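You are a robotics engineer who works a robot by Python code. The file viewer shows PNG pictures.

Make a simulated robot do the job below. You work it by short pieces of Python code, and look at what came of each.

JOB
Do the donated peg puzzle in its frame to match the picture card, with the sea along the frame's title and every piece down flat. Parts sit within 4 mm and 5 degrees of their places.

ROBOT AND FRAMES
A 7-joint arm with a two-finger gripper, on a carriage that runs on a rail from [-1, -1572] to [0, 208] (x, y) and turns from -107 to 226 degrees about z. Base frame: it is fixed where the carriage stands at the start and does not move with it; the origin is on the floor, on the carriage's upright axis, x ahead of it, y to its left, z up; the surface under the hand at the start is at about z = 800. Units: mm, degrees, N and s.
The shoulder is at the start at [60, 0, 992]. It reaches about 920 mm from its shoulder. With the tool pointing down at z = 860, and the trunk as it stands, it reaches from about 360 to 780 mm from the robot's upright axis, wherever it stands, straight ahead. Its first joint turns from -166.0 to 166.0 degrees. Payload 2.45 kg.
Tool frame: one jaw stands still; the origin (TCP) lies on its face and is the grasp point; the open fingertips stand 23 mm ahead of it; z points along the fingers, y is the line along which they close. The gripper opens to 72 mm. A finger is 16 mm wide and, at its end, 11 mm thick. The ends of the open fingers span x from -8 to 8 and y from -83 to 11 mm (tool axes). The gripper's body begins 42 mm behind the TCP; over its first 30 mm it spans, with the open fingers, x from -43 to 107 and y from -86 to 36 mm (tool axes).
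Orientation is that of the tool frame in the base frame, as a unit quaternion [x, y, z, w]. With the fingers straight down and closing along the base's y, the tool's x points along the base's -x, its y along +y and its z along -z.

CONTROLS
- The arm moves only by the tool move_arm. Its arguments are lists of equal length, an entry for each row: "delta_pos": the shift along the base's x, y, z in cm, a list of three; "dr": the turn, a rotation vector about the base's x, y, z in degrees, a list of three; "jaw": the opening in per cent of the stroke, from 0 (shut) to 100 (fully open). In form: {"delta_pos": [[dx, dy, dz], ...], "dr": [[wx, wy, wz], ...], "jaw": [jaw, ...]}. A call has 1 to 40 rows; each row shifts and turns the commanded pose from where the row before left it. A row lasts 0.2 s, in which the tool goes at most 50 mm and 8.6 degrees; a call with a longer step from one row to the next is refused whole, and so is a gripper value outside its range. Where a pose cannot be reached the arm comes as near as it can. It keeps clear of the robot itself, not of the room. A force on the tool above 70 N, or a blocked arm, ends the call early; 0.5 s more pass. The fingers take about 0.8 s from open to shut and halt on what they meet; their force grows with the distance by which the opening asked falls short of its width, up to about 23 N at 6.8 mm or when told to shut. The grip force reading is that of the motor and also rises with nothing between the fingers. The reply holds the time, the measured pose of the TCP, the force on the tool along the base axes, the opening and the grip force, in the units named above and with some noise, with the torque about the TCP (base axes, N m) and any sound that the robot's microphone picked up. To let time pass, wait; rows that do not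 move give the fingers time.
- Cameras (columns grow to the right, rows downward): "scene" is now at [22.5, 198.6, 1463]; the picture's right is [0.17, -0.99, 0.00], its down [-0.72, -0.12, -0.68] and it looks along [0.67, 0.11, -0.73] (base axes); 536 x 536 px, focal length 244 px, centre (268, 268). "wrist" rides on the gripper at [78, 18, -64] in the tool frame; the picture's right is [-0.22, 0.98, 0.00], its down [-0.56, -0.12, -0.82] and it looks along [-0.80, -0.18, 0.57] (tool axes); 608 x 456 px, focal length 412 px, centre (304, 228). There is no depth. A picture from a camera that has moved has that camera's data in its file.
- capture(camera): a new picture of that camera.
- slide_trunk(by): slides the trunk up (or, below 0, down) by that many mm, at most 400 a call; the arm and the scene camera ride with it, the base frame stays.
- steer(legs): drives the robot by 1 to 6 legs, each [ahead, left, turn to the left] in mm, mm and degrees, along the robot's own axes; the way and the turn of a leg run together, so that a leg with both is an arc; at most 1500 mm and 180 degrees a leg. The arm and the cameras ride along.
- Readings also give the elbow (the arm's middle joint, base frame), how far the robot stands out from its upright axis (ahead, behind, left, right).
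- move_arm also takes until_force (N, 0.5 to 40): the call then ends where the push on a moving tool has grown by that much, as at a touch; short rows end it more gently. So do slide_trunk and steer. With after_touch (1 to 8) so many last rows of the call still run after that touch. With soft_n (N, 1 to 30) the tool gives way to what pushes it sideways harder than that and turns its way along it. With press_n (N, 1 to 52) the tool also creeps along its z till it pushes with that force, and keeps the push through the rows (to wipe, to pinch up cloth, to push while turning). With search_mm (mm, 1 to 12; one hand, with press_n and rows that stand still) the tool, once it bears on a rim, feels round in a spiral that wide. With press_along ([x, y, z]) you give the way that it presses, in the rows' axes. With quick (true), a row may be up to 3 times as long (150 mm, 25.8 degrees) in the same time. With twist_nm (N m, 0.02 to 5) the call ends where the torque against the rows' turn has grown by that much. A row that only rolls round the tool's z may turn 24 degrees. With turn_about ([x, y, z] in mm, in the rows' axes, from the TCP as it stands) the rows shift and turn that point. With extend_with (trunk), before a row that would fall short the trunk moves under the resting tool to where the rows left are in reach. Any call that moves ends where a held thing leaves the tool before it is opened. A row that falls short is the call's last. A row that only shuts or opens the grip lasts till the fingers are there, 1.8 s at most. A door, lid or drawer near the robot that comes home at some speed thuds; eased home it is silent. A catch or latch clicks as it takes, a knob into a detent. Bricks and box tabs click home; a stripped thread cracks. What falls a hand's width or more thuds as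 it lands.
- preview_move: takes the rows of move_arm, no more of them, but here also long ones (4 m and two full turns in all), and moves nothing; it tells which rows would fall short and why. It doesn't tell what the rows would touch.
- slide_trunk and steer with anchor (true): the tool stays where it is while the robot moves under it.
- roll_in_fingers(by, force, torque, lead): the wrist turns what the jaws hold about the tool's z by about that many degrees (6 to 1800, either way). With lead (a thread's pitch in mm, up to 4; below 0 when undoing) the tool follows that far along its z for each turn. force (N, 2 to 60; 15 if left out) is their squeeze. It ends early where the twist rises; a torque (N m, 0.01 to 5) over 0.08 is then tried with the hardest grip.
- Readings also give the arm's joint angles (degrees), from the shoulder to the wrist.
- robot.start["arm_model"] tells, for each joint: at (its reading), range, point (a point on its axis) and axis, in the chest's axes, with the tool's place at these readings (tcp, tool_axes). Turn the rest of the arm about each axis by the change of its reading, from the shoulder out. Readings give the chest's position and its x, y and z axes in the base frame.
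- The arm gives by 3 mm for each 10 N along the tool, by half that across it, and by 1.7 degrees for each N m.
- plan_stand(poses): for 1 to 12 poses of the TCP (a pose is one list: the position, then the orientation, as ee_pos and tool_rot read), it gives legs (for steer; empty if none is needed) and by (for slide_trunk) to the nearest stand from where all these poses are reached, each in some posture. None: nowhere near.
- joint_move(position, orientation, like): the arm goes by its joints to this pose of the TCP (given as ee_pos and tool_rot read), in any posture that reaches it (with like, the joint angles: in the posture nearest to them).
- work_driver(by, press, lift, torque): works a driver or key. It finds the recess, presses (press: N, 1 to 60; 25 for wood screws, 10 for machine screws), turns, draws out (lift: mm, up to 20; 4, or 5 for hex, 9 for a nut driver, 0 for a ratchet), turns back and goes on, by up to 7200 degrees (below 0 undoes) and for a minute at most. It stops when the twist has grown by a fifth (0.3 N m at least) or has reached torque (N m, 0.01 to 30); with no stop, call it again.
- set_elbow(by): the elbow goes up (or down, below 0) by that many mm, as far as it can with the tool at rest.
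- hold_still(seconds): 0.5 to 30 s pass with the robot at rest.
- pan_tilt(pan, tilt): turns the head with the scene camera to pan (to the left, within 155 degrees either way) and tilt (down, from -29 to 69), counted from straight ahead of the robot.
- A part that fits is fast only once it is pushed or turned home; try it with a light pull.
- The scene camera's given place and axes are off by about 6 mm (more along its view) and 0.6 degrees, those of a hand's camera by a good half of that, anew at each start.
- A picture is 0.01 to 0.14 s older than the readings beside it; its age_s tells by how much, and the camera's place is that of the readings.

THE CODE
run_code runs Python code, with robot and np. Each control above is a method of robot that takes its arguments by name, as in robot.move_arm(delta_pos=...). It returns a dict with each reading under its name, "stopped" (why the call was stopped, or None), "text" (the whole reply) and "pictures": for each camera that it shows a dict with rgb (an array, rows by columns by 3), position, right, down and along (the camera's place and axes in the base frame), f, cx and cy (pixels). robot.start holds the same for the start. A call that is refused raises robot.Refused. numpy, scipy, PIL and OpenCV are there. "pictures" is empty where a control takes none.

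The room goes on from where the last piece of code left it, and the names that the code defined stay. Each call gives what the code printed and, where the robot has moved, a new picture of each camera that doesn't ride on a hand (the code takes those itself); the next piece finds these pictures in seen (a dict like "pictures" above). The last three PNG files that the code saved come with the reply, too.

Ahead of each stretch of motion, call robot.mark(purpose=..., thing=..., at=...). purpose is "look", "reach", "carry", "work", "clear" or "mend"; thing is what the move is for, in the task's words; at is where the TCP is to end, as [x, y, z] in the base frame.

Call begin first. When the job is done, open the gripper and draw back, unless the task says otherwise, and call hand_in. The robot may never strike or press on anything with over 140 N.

Request:
begin()

```text
The code runs in /workdir/runs/start0.
time: 0.0
ee_pos: [404.6, 15.5, 1047.6]
tool_rot: [0.0, 1.0, -0.001, 0.0]
force: [0.3, 0.1, -0.3]
ft_torque: [-0.01, 0.0, -0.02]
gripper_width: 71.9
grip_force: 0.1
joint angles: [0.7, 3.6, 3.3, 123.6, -16.9, 61.9, -13.9]
elbow: [125.6, 0.6, 1394.5]
trunk travel left (down, up): [-475.0, 115.0]
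robot x, y, heading: [-0.8, -0.6, 0.1]
stands out: [458.0, 228.0, 418.0, 1783.0]
chest position: [0.4, -0.4, 993.1]
chest axes: [[1.0, 0.0, 0.0], [0.0, 1.0, 0.0], [0.0, 0.0, 1.0]]
head pan, tilt: [9.6, 47.0]
at 0 s; pictures: scene
```

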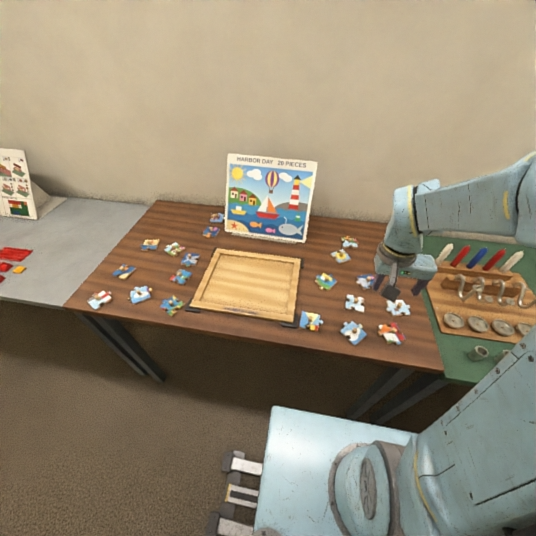

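```python
from PIL import Image
import cv2, json
print(robot.start.keys())
print(robot.start["arm_model"])
s=robot.capture(camera="scene"); w=robot.capture(camera="wrist")
print(s['text']); print(w['text'])
ps=s['pictures']['scene']; pw=w['pictures']['wrist']
for p in (ps,pw):
    print({k:v for k,v in p.items() if k!='rgb'})
Image.fromarray(ps['rgb'][130:380,60:460]).resize((1600,1000),Image.LANCZOS).save('s0.png')
Image.fromarray(pw['rgb']).resize((1216,912),Image.LANCZOS).save('w0.png')
```

```text
dict_keys(['stopped', 'text', 'time', 'ee_pos', 'tool_rot', 'force', 'ft_torque', 'gripper_width', 'grip_force', 'joint angles', 'elbow', 'trunk travel left (down, up)', 'robot x, y, heading', 'stands out', 'chest position', 'chest axes', 'head pan, tilt', 'pictures', 'arm_model'])
{'at': [0.7, 3.58, 3.35, 123.56, -16.94, 61.87, -13.89], 'range': [[-164.0, 164.0], [-84.0, 118.0], [-147.0, 147.0], [2.0, 147.0], [-164.0, 164.0], [-164.0, 164.0], [-172.0, 172.0]], 'point': [[60.0, 0.0, -168.4], [60.0, 0.0, 0.0], [67.6, -0.1, 121.5], [123.5, 1.5, 402.7], [229.2, 6.5, 370.6], [404.7, 15.0, 237.5], [404.7, 15.0, 167.5]], 'axis': [[0.0, 0.0, -1.0], [0.0123, 0.9999, 0.0], [0.0625, -0.0008, 0.998], [-0.046, 0.9989, 0.0036], [0.7962, 0.0389, -0.6038], [0.2079, 0.8406, -0.5001], [-0.0001, 0.0, -1.0]], 'slides': [False, False, False, False, False, False, False], 'tcp': [404.7, 15.0, 55.9], 'tool_axes': [[-1.0, 0.0001, 0.0001], [0.0001, 1.0, 0.0], [-0.0001, 0.0, -1.0]]}
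taken
taken
{'position': array([  22.5,  198.6, 1463. ]), 'right': array([ 0.1674, -0.9859,  0.    ]), 'down': array([-0.7206, -0.1224, -0.6825]), 'along': array([ 0.6729,  0.1143, -0.7309]), 'f': 244.1, 'cx': 268.0, 'cy': 268.0, 'age_s': 0.099}
{'position': array([ 327.2,   34.2, 1112.1]), 'right': array([0.2179, 0.976 , 0.0012]), 'down': array([ 0.5593, -0.1259,  0.8193]), 'along': array([ 0.7998, -0.1778, -0.5734]), 'f': 411.9, 'cx': 304.0, 'cy': 228.0, 'age_s': 0.095}
at 0 s; pictures: s0.png, w0.png
```

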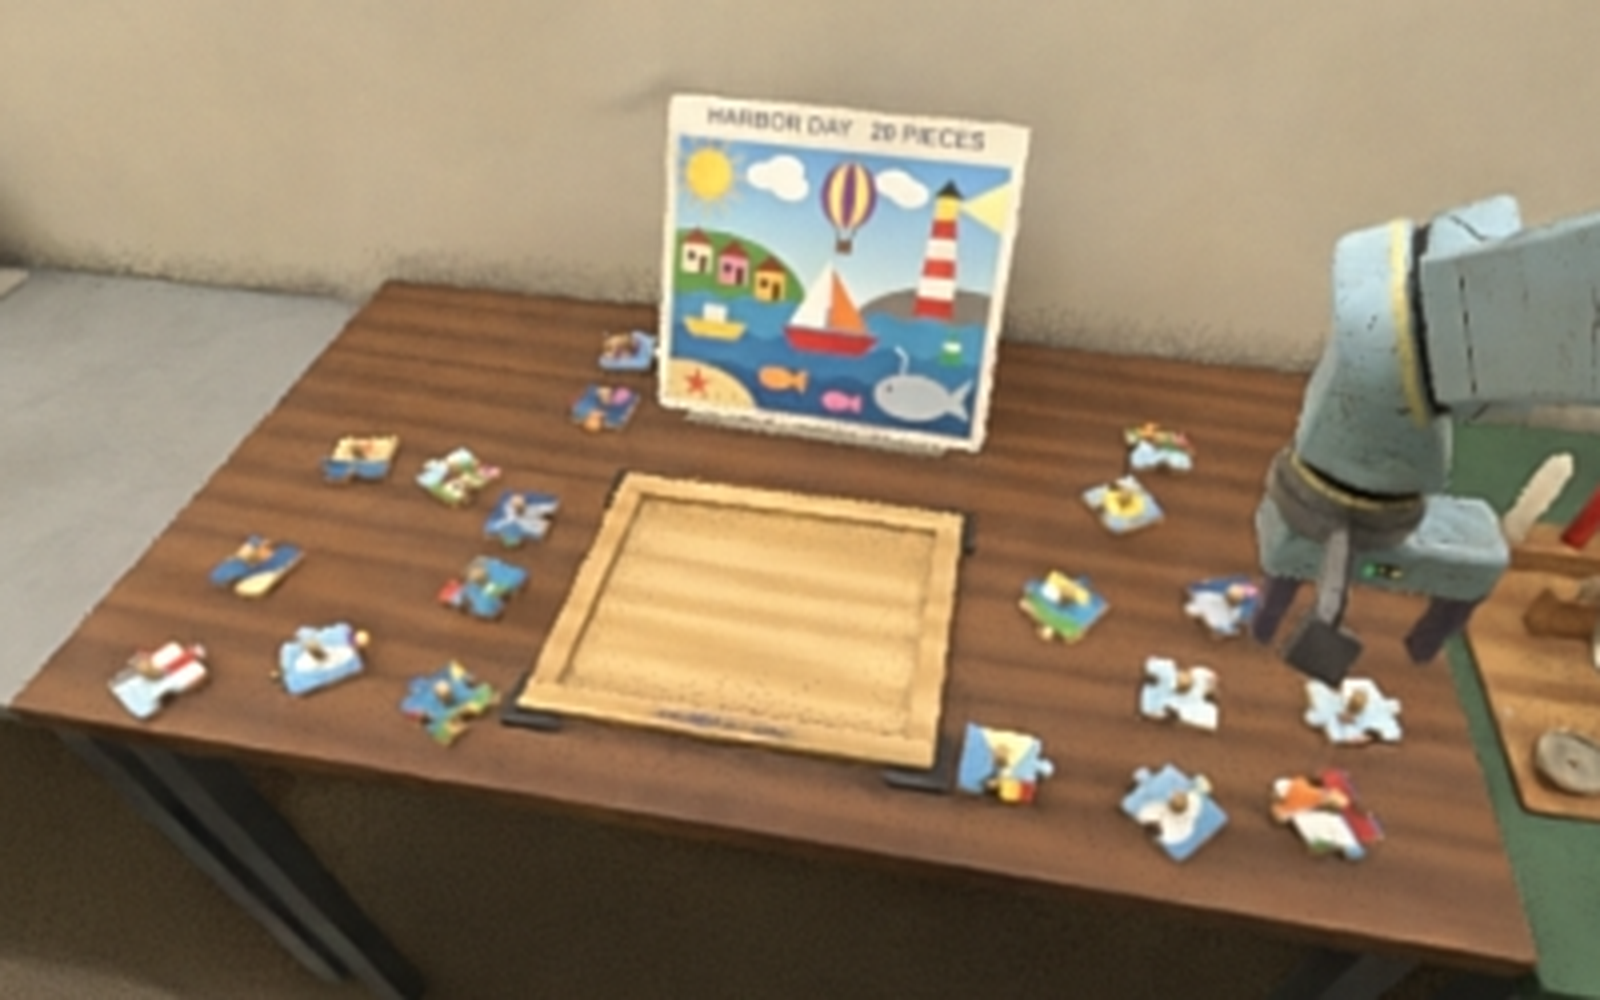

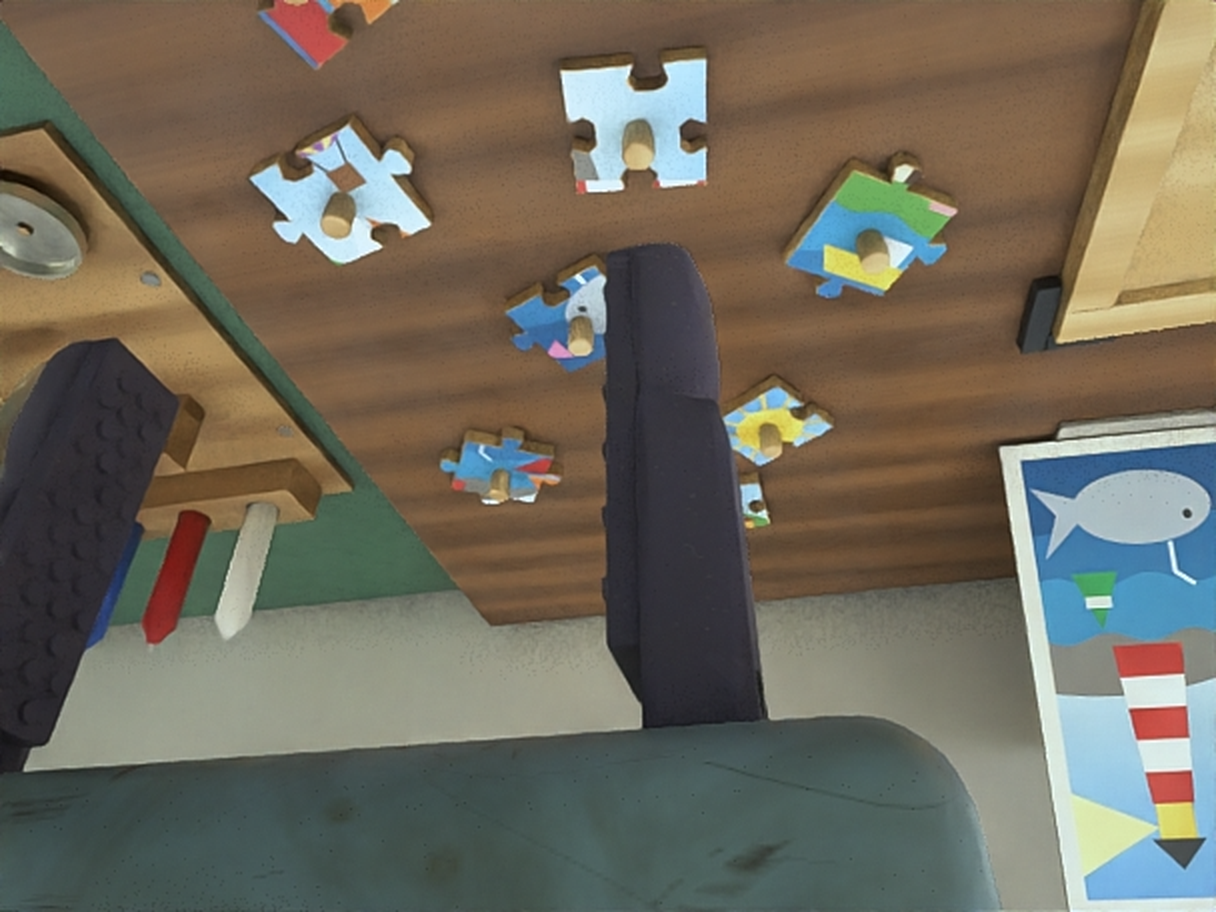

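```python
import pickle, os
from scipy.spatial.transform import Rotation as Rot
def proj(p,P):
    P=np.asarray(P,float); d=P-p['position']
    z=d@p['along']
    return np.stack([p['cx']+p['f']*(d@p['right'])/z, p['cy']+p['f']*(d@p['down'])/z],-1)
def unproj(p,uv,z):
    uv=np.asarray(uv,float)
    d=p['along']+((uv[...,0:1]-p['cx'])/p['f'])*p['right']+((uv[...,1:2]-p['cy'])/p['f'])*p['down']
    t=(z-p['position'][2])/d[...,2:3]
    return p['position']+t*d
def ortho(p,x0,x1,y0,y1,z,res=1.0,interp=cv2.INTER_CUBIC):
    # image up = +x, image right = -y
    xs=np.arange(x1,x0,-res); ys=np.arange(y1,y0,-res)
    X,Y=np.meshgrid(xs,ys,indexing='ij')
    P=np.stack([X,Y,np.full_like(X,z)],-1)
    uv=proj(p,P)
    bad=((P-p['position'])@p['along'])<1
    uv[bad]=-100
    return cv2.remap(p['rgb'],uv[...,0].astype(np.float32),uv[...,1].astype(np.float32),interp)
def grid(im,x0,x1,y0,y1,res,step=50):
    im=im.copy()
    for x in np.arange(np.ceil(x0/step)*step,x1,step):
        r=int(round((x1-x)/res)); cv2.line(im,(0,r),(12,r),(255,255,0),1); cv2.putText(im,str(int(x)),(14,r+4),0,0.45,(255,255,0),1)
        for y in np.arange(np.ceil(y0/step)*step,y1,step):
            c=int(round((y1-y)/res)); cv2.drawMarker(im,(c,r),(0,255,0),cv2.MARKER_CROSS,5,1)
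    for y in np.arange(np.ceil(y0/step)*step,y1,step):
        c=int(round((y1-y)/res)); cv2.line(im,(c,0),(c,12),(255,255,0),1); cv2.putText(im,str(int(y)),(c-14,26),0,0.45,(255,255,0),1)
    return im
def save(im,name): Image.fromarray(im).save(name)
imgs=[robot.capture(camera="scene")['pictures']['scene'] for i in range(8)]
ps=dict(imgs[0]); ps['rgb']=np.mean([i['rgb'] for i in imgs],0).astype(np.uint8)
print([i['position'] for i in imgs][:2])
a=(300,1000,-250,900)
save(grid(ortho(ps,*a,806.,0.7),*a,0.7),'o_s.png')
a=(300,1000,-250,400)
save(grid(ortho(pw,*a,806.,0.6),*a,0.6),'o_w.png')
```

```text
[array([  22.5,  198.6, 1463. ]), array([  22.5,  198.6, 1463. ])]
at 0 s; pictures: o_s.png, o_w.png
```

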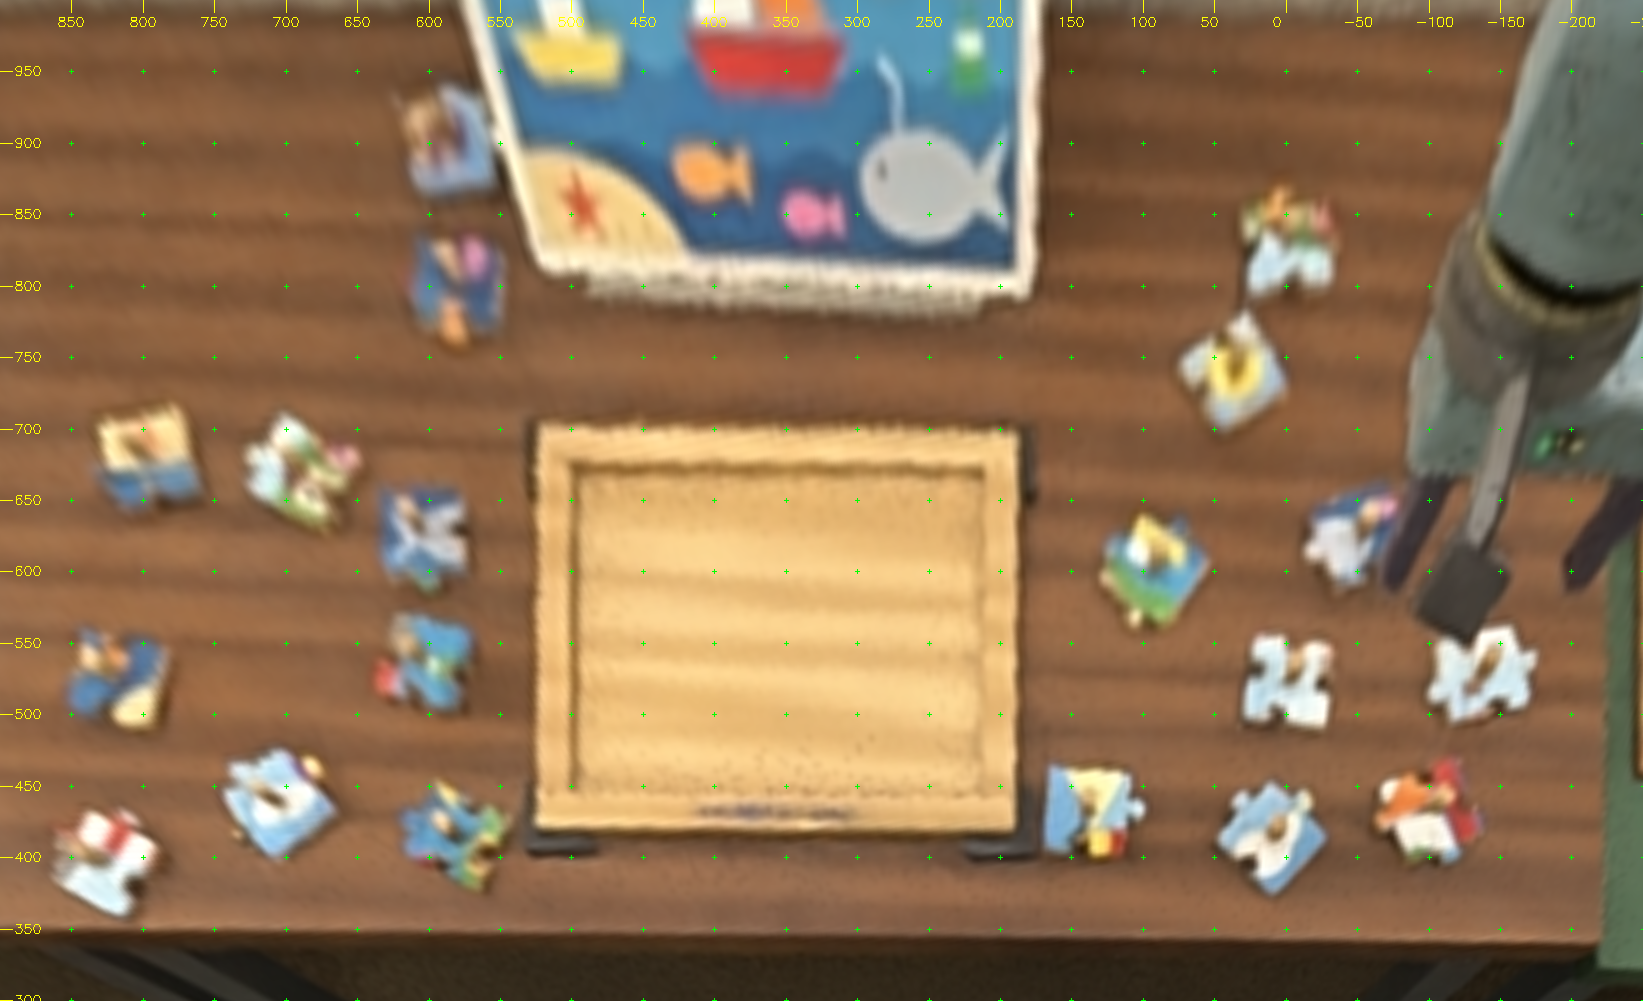

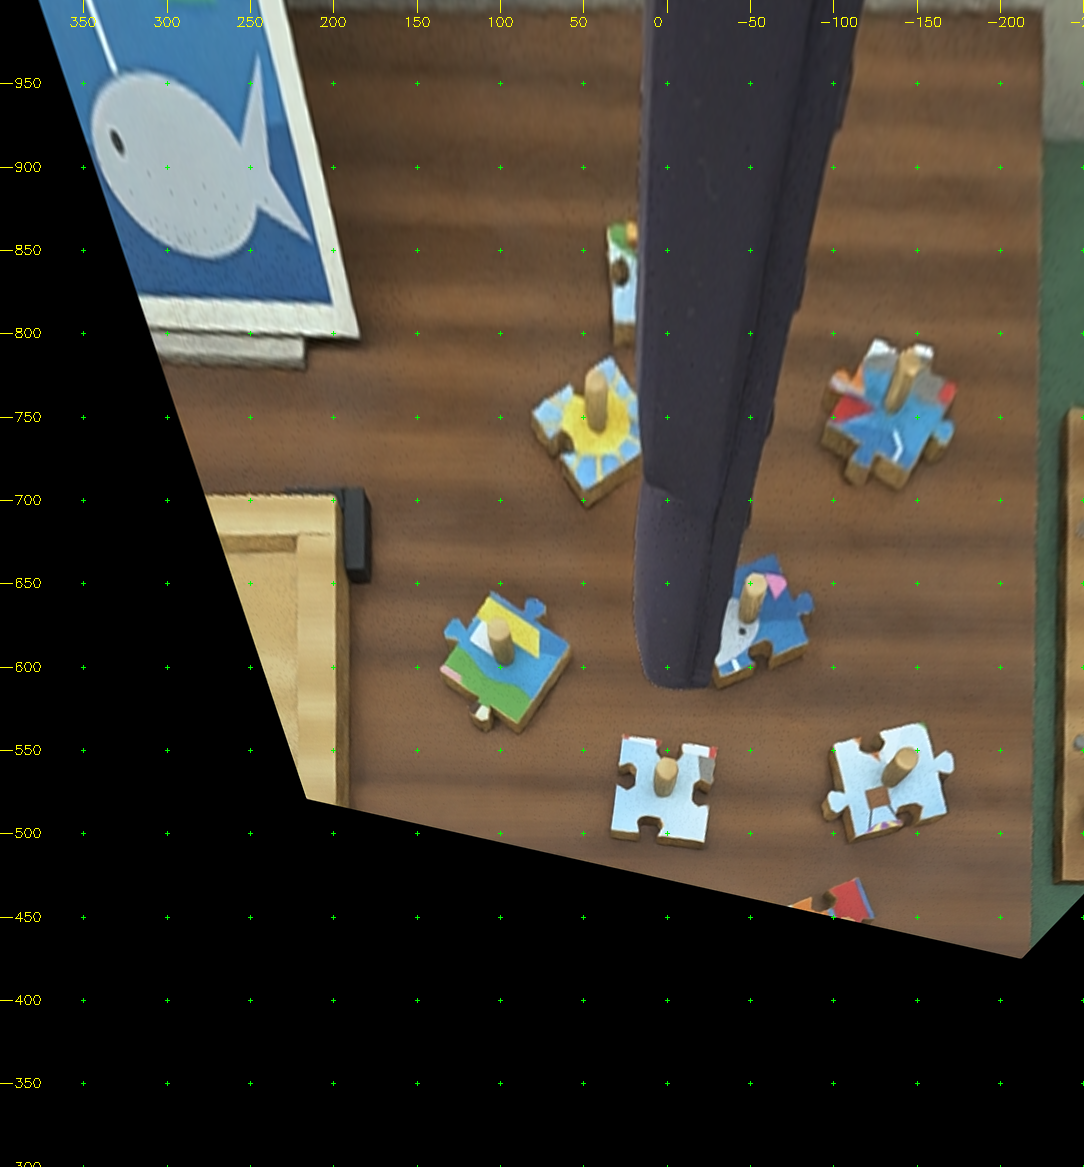

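```python
rs=[robot.capture(camera="wrist") for i in range(8)]
print(rs[0].keys())
for r in rs:
    p=r['pictures']['wrist']; print(r.get('time'),r.get('ee_pos'),r.get('tool_rot'),p['position'],p['right'],p['along'])
st=np.array([r['pictures']['wrist']['rgb'] for r in rs]).astype(float)
print(st.std(0).mean())
pw=dict(rs[0]['pictures']['wrist']); pw['rgb']=st.mean(0).astype(np.uint8)
Image.fromarray(pw['rgb'][10:170,110:500]).resize((390*4,160*4),Image.BICUBIC).save('a.png')
a=(480,660,-190,150)
save(ortho(pw,*a,808.,0.2),'b.png')
Image.fromarray(ps['rgb'][145:255,195:330]).resize((135*9,110*9),Image.BICUBIC).save('c.png')
print(os.listdir('.'))
```

```text
dict_keys(['stopped', 'text', 'taken', 'pictures'])
None None None [ 327.2   34.2 1112.1] [0.2179 0.976  0.0012] [ 0.7998 -0.1778 -0.5734]
None None None [ 327.2   34.2 1112.1] [0.2179 0.976  0.0012] [ 0.7998 -0.1778 -0.5734]
None None None [ 327.2   34.2 1112.1] [0.2179 0.976  0.0012] [ 0.7998 -0.1778 -0.5734]
None None None [ 327.2   34.2 1112.1] [0.2179 0.976  0.0012] [ 0.7998 -0.1778 -0.5734]
None None None [ 327.2   34.2 1112.1] [0.2179 0.976  0.0012] [ 0.7998 -0.1778 -0.5734]
None None None [ 327.2   34.2 1112.1] [0.2179 0.976  0.0012] [ 0.7998 -0.1778 -0.5734]
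None None None [ 327.2   34.2 1112.1] [0.2179 0.976  0.0012] [ 0.7998 -0.1778 -0.5734]
None None None [ 327.2   34.2 1112.1] [0.2179 0.976  0.0012] [ 0.7998 -0.1778 -0.5734]
4.087634766079787
['now.json', '.link', 's0.png', '.new', 'a.png', '.mark', 'c.png', '.shown', 'o_s.png', 'printed.txt', 'w0.png', 'pics', 'o_w.png', 'b.png']
at 0 s; pictures: a.png, b.png, c.png
```

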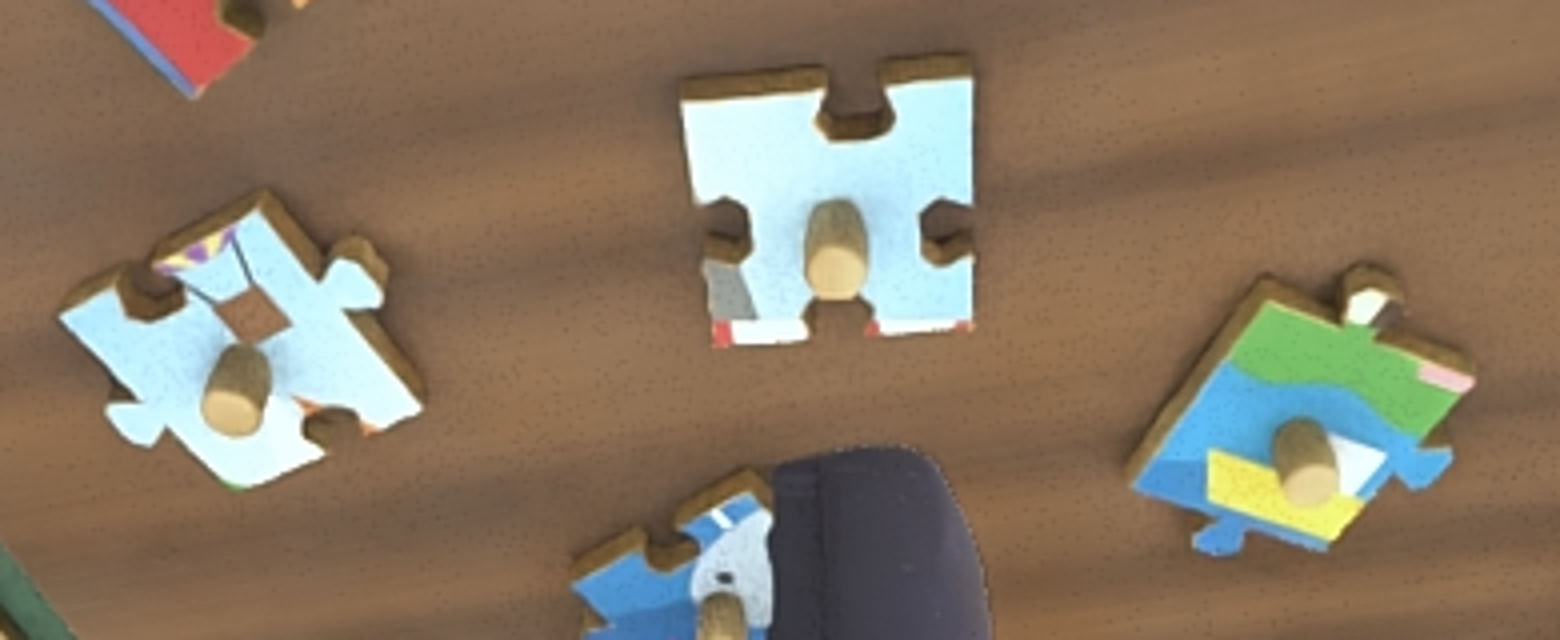

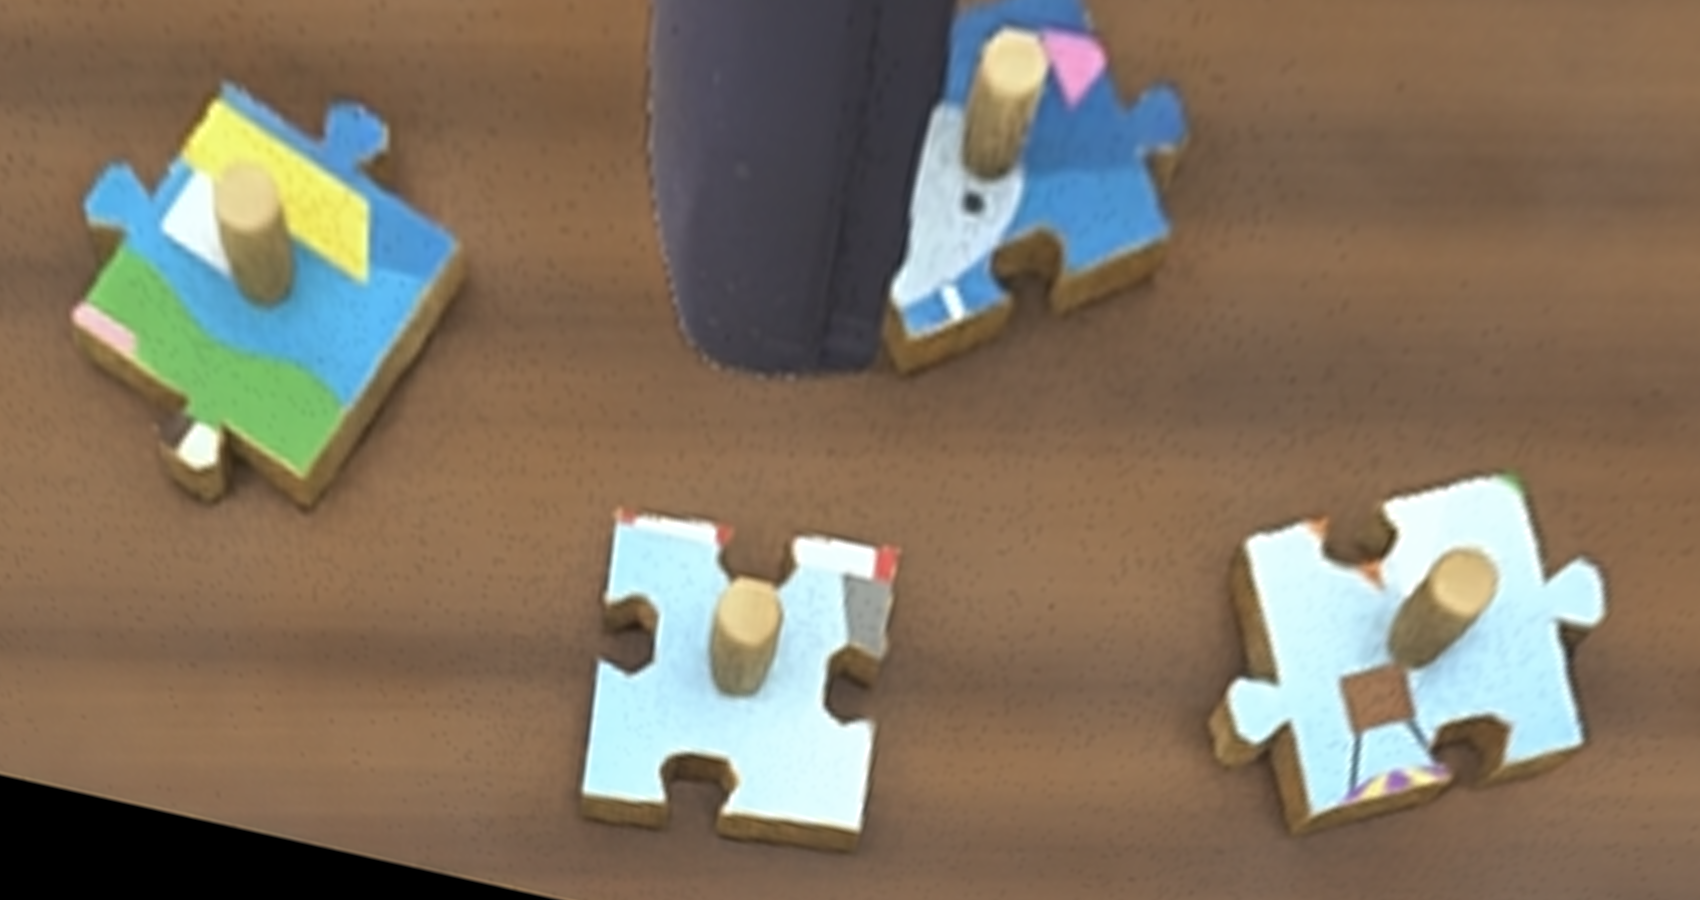

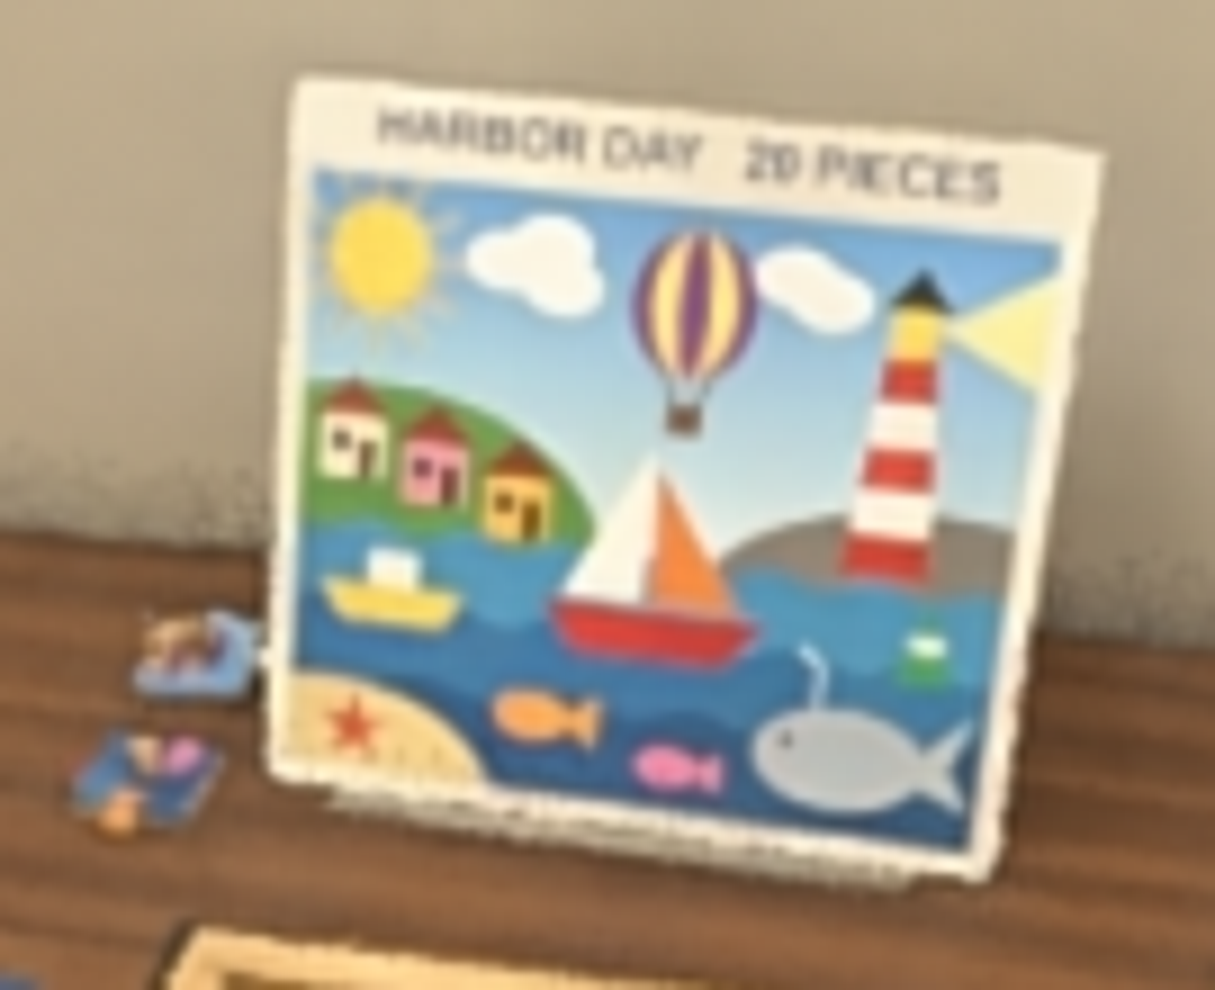

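```python
R0=Rot.from_quat([0,1,0,0])
def Rz(a): return Rot.from_euler('z',a,degrees=True)
def Rdown(psi): return Rz(psi)*R0
LOG=[]; PICS=[]
class St: pass
S=St(); S.pos=np.array(robot.start['ee_pos'],float); S.R=R0; S.jaw=100.; S.last=robot.start
def brief(r):
    R=Rot.from_quat(r['tool_rot']); e=(R*S.R.inv()).as_rotvec(degrees=True)
    print('t',r['time'],'pos',r['ee_pos'],'err',np.round(np.array(r['ee_pos'])-S.pos,1),'rerr',np.round(e,2),'F',r['force'],'w',r['gripper_width'],r['grip_force'],'q',r['joint angles'],'stop',r['stopped'])
def snap(tag='',n=3):
    rs=[robot.capture(camera='wrist')['pictures']['wrist'] for i in range(n)]
    p=dict(rs[-1]); p['rgb']=np.mean([r['rgb'] for r in rs],0).round().astype(np.uint8)
    p['tag']=tag; p['ee']=np.array(S.last['ee_pos']); p['q']=np.array(S.last['tool_rot']); p['cmd']=(S.pos.copy(),S.R); p['jaw']=S.last['gripper_width']
    PICS.append(p); return p
PICS.append(dict(pw,tag='start',ee=S.pos.copy(),q=np.array(robot.start['tool_rot']),cmd=(S.pos.copy(),R0),jaw=72.))
def plan(pts,R1=None,jaw=None,vmax=40.,wmax=8.0,rspan=(0,1),jspan=(0,1),rotvec=None,nmin=3,blend=25.):
    """smooth rows through corner-rounded waypoints; turn and jaw change on the way"""
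    P=[S.pos.copy()]+[np.array(p,float) for p in pts]
    Q=[P[0]]
    for i in range(1,len(P)-1):
        a,b,c=P[i-1],P[i],P[i+1]
        la,lc=np.linalg.norm(a-b),np.linalg.norm(c-b)
        ra=min(blend,la*(0.5 if i>1 else 0.6)); rc=min(blend*2,lc*0.5) if i<len(P)-2 else min(blend,lc*0.6)
        if i>1: ra=min(blend*2,la*0.5)
        A=b+(a-b)/la*ra; C=b+(c-b)/lc*rc
        for t in np.linspace(0,1,15): Q.append((1-t)**2*A+2*t*(1-t)*b+t*t*C)
    Q.append(P[-1]); Q=np.array(Q)
    s=np.r_[0,np.cumsum(np.linalg.norm(np.diff(Q,axis=0),axis=1)+1e-9)]; L=s[-1]
    if R1 is None: R1=S.R
    if callable(R1): Rf=R1
    else:
        rv=(R1*S.R.inv()).as_rotvec() if rotvec is None else np.radians(rotvec)
        Rs=S.R; Rf=lambda u: Rot.from_rotvec(rv*u)*Rs
    if jaw is None: jaw=S.jaw
    def ease(t,a=0.25):
        t=np.clip(t,0,1); v=1/(1-a)
        return np.where(t<a,0.5*v*t*t/a,np.where(t>1-a,1-0.5*v*(1-t)**2/a,v*(t-a/2)))
    for n in range(nmin,81):
        t=np.linspace(0,1,n+1); u=ease(t)
        X=np.stack([np.interp(u*L,s,Q[:,k]) for k in range(3)],1)
        ur=ease((t-rspan[0])/(rspan[1]-rspan[0]),0.15)
        RR=[Rf(float(x)) for x in ur]
        dr=np.array([(RR[i+1]*RR[i].inv()).as_rotvec(degrees=True) for i in range(n)])
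        dp=np.diff(X,axis=0)
        if np.linalg.norm(dp,axis=1).max()<=vmax and np.linalg.norm(dr,axis=1).max()<=wmax: break
    uj=np.clip((t[1:]-jspan[0])/(jspan[1]-jspan[0]),0,1)
    J=S.jaw+(jaw-S.jaw)*uj
    return dict(delta_pos=(dp/10).tolist(),dr=dr.tolist(),jaw=[float(j) for j in J]),X[-1],RR[-1],float(jaw)
def run(pl,**kw):
    rows,X,R,j=pl
    n=len(rows['jaw'])
    for k in range(0,n,40):
        r=robot.move_arm(**{a:b[k:k+40] for a,b in rows.items()},**kw)
        if r['stopped']: break
    S.pos=np.array(X); S.R=R; S.jaw=j; S.last=r; LOG.append(r); brief(r)
    return r
def prev(pl):
    r=robot.preview_move(**{a:b[:40] for a,b in pl[0].items()}); print(len(pl[0]['jaw']),'rows:',r['text']); return r
Rg=Rdown(45)
peg=np.array([434,140,809.])
tcp=peg+Rg.apply([50,6,0])+[0,0,120]
pl=plan([tcp],Rg,jaw=40)
prev(pl)
robot.mark(purpose='reach',thing='puzzle piece with the lighthouse lamp',at=[430,144,836])
r=run(pl); print(r['text'])
p=snap('R_view')
Image.fromarray(p['rgb']).resize((1216,912),Image.BICUBIC).save('a.png')
a=(370,720,50,500)
save(grid(ortho(p,*a,809.,0.35),*a,0.35),'b.png')
```

```text
7 rows: every row is in reach
t 1.9 pos [392.7, 106.5, 928.9] err [-1.7 -2.4 -0.1] rerr [-0.19  0.17 -0.08] F [0.7, 0.2, -0.7] w 28.6 0.1 q [-6.9, 16.9, 12.8, 132.8, -16.8, 36.1, -28.6] stop None
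time: 1.9
ee_pos: [392.7, 106.5, 928.9]
tool_rot: [-0.382, 0.924, -0.001, -0.002]
force: [0.7, 0.2, -0.7]
ft_torque: [0.03, 0.02, 0.02]
gripper_width: 28.6
grip_force: 0.1
joint angles: [-6.9, 16.9, 12.8, 132.8, -16.8, 36.1, -28.6]
elbow: [215.1, 28.7, 1367.8]
joints allow a turn about the tool's z of: [360.0, -180.0]
trunk travel left (down, up): [-475.0, 115.0]
robot x, y, heading: [-0.8, -0.6, 0.1]
stands out: [464.0, 228.0, 418.0, 1783.0]
chest position: [0.4, -0.4, 993.1]
chest axes: [[1.0, 0.0, 0.0001], [0.0, 1.0, 0.0], [-0.0001, 0.0, 1.0]]
head pan, tilt: [9.6, 47.0]
at 2 s; pictures: scene, a.png, b.png
```

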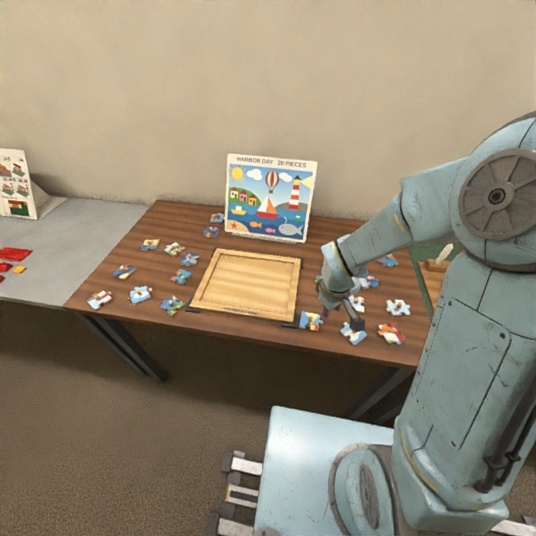

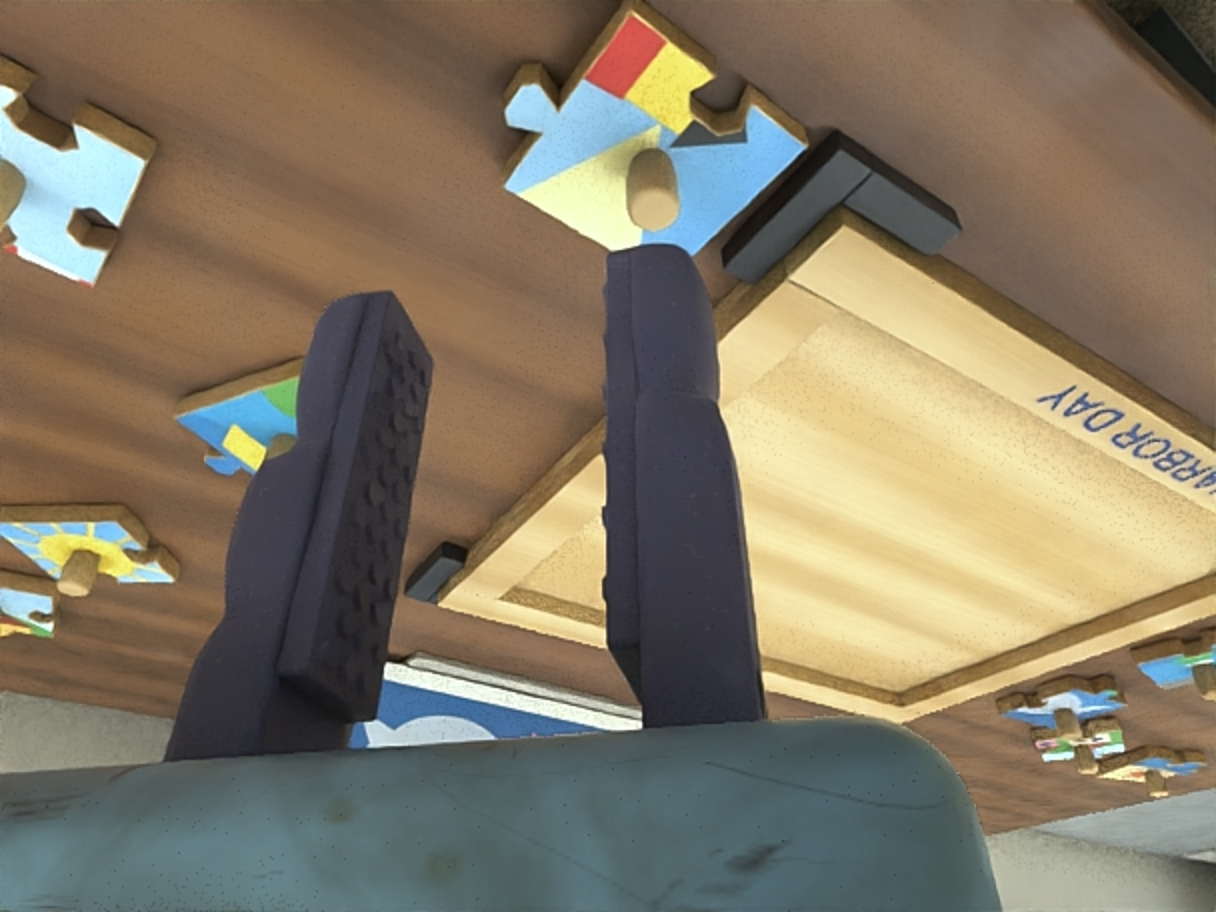

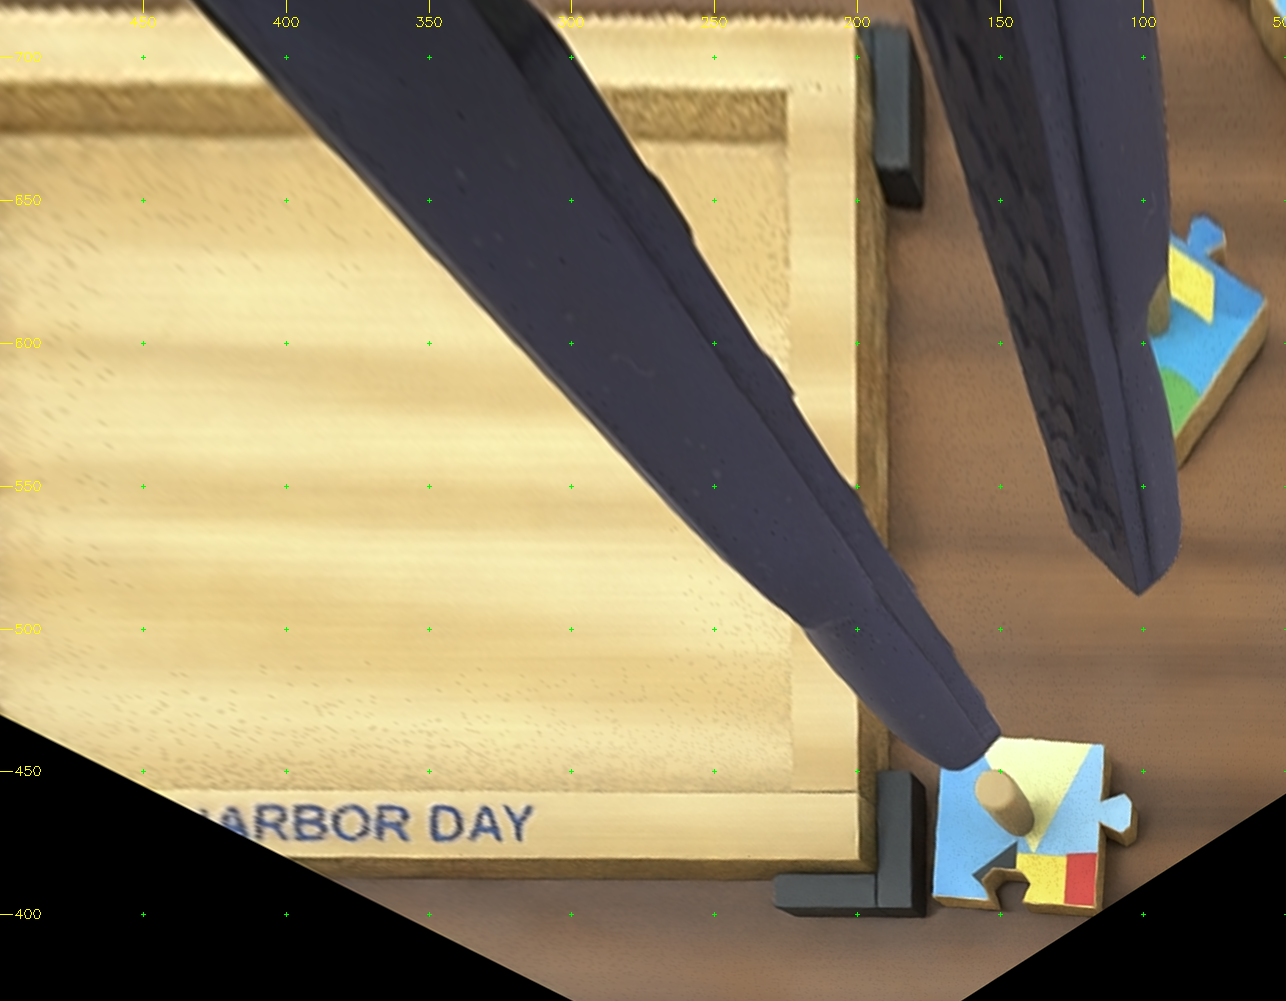

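```python
def camR(p): return np.stack([p['right'],p['down'],p['along']],1)
for p in PICS:
    Rt=Rot.from_quat(p['q'])
    print(Rt.inv().apply(p['position']-p['ee']), np.round(Rt.inv().as_matrix()@camR(p),4).T.tolist())
p2=snap('R_view2',6); print(p2['position'],PICS[1]['position'],p2['along'],PICS[1]['along'])
print(np.abs(p2['rgb'].astype(float)-PICS[1]['rgb']).mean())
PICS.pop(1); p=p2
a=(390,475,90,185)
save(grid(ortho(p,*a,809.,0.08),*a,0.08,10),'a.png')
a=(485,570,-45,45)
save(np.hstack([grid(ortho(q,*a,809.,0.1),*a,0.1,10) for q in PICS]),'b.png')
a=(560,660,45,145)
save(np.hstack([grid(ortho(q,*a,809.,0.12),*a,0.12,10) for q in PICS]),'c.png')
```

```text
[ 77.4         18.57096273 -64.53727096] [[-0.2179, 0.976, -0.0032], [-0.5593, -0.1275, -0.819], [-0.7998, -0.1767, 0.5738]]
[ 76.68409331  16.13880945 -65.8637128 ] [[-0.2159, 0.9764, 0.0022], [-0.5608, -0.1221, -0.819], [-0.7994, -0.178, 0.5739]]
[327.2  64.  995.1] [327.2  64.  995.1] [ 0.69    0.4365 -0.5774] [ 0.69    0.4365 -0.5774]
3.4540447541551247
at 2 s; pictures: a.png, b.png, c.png
```

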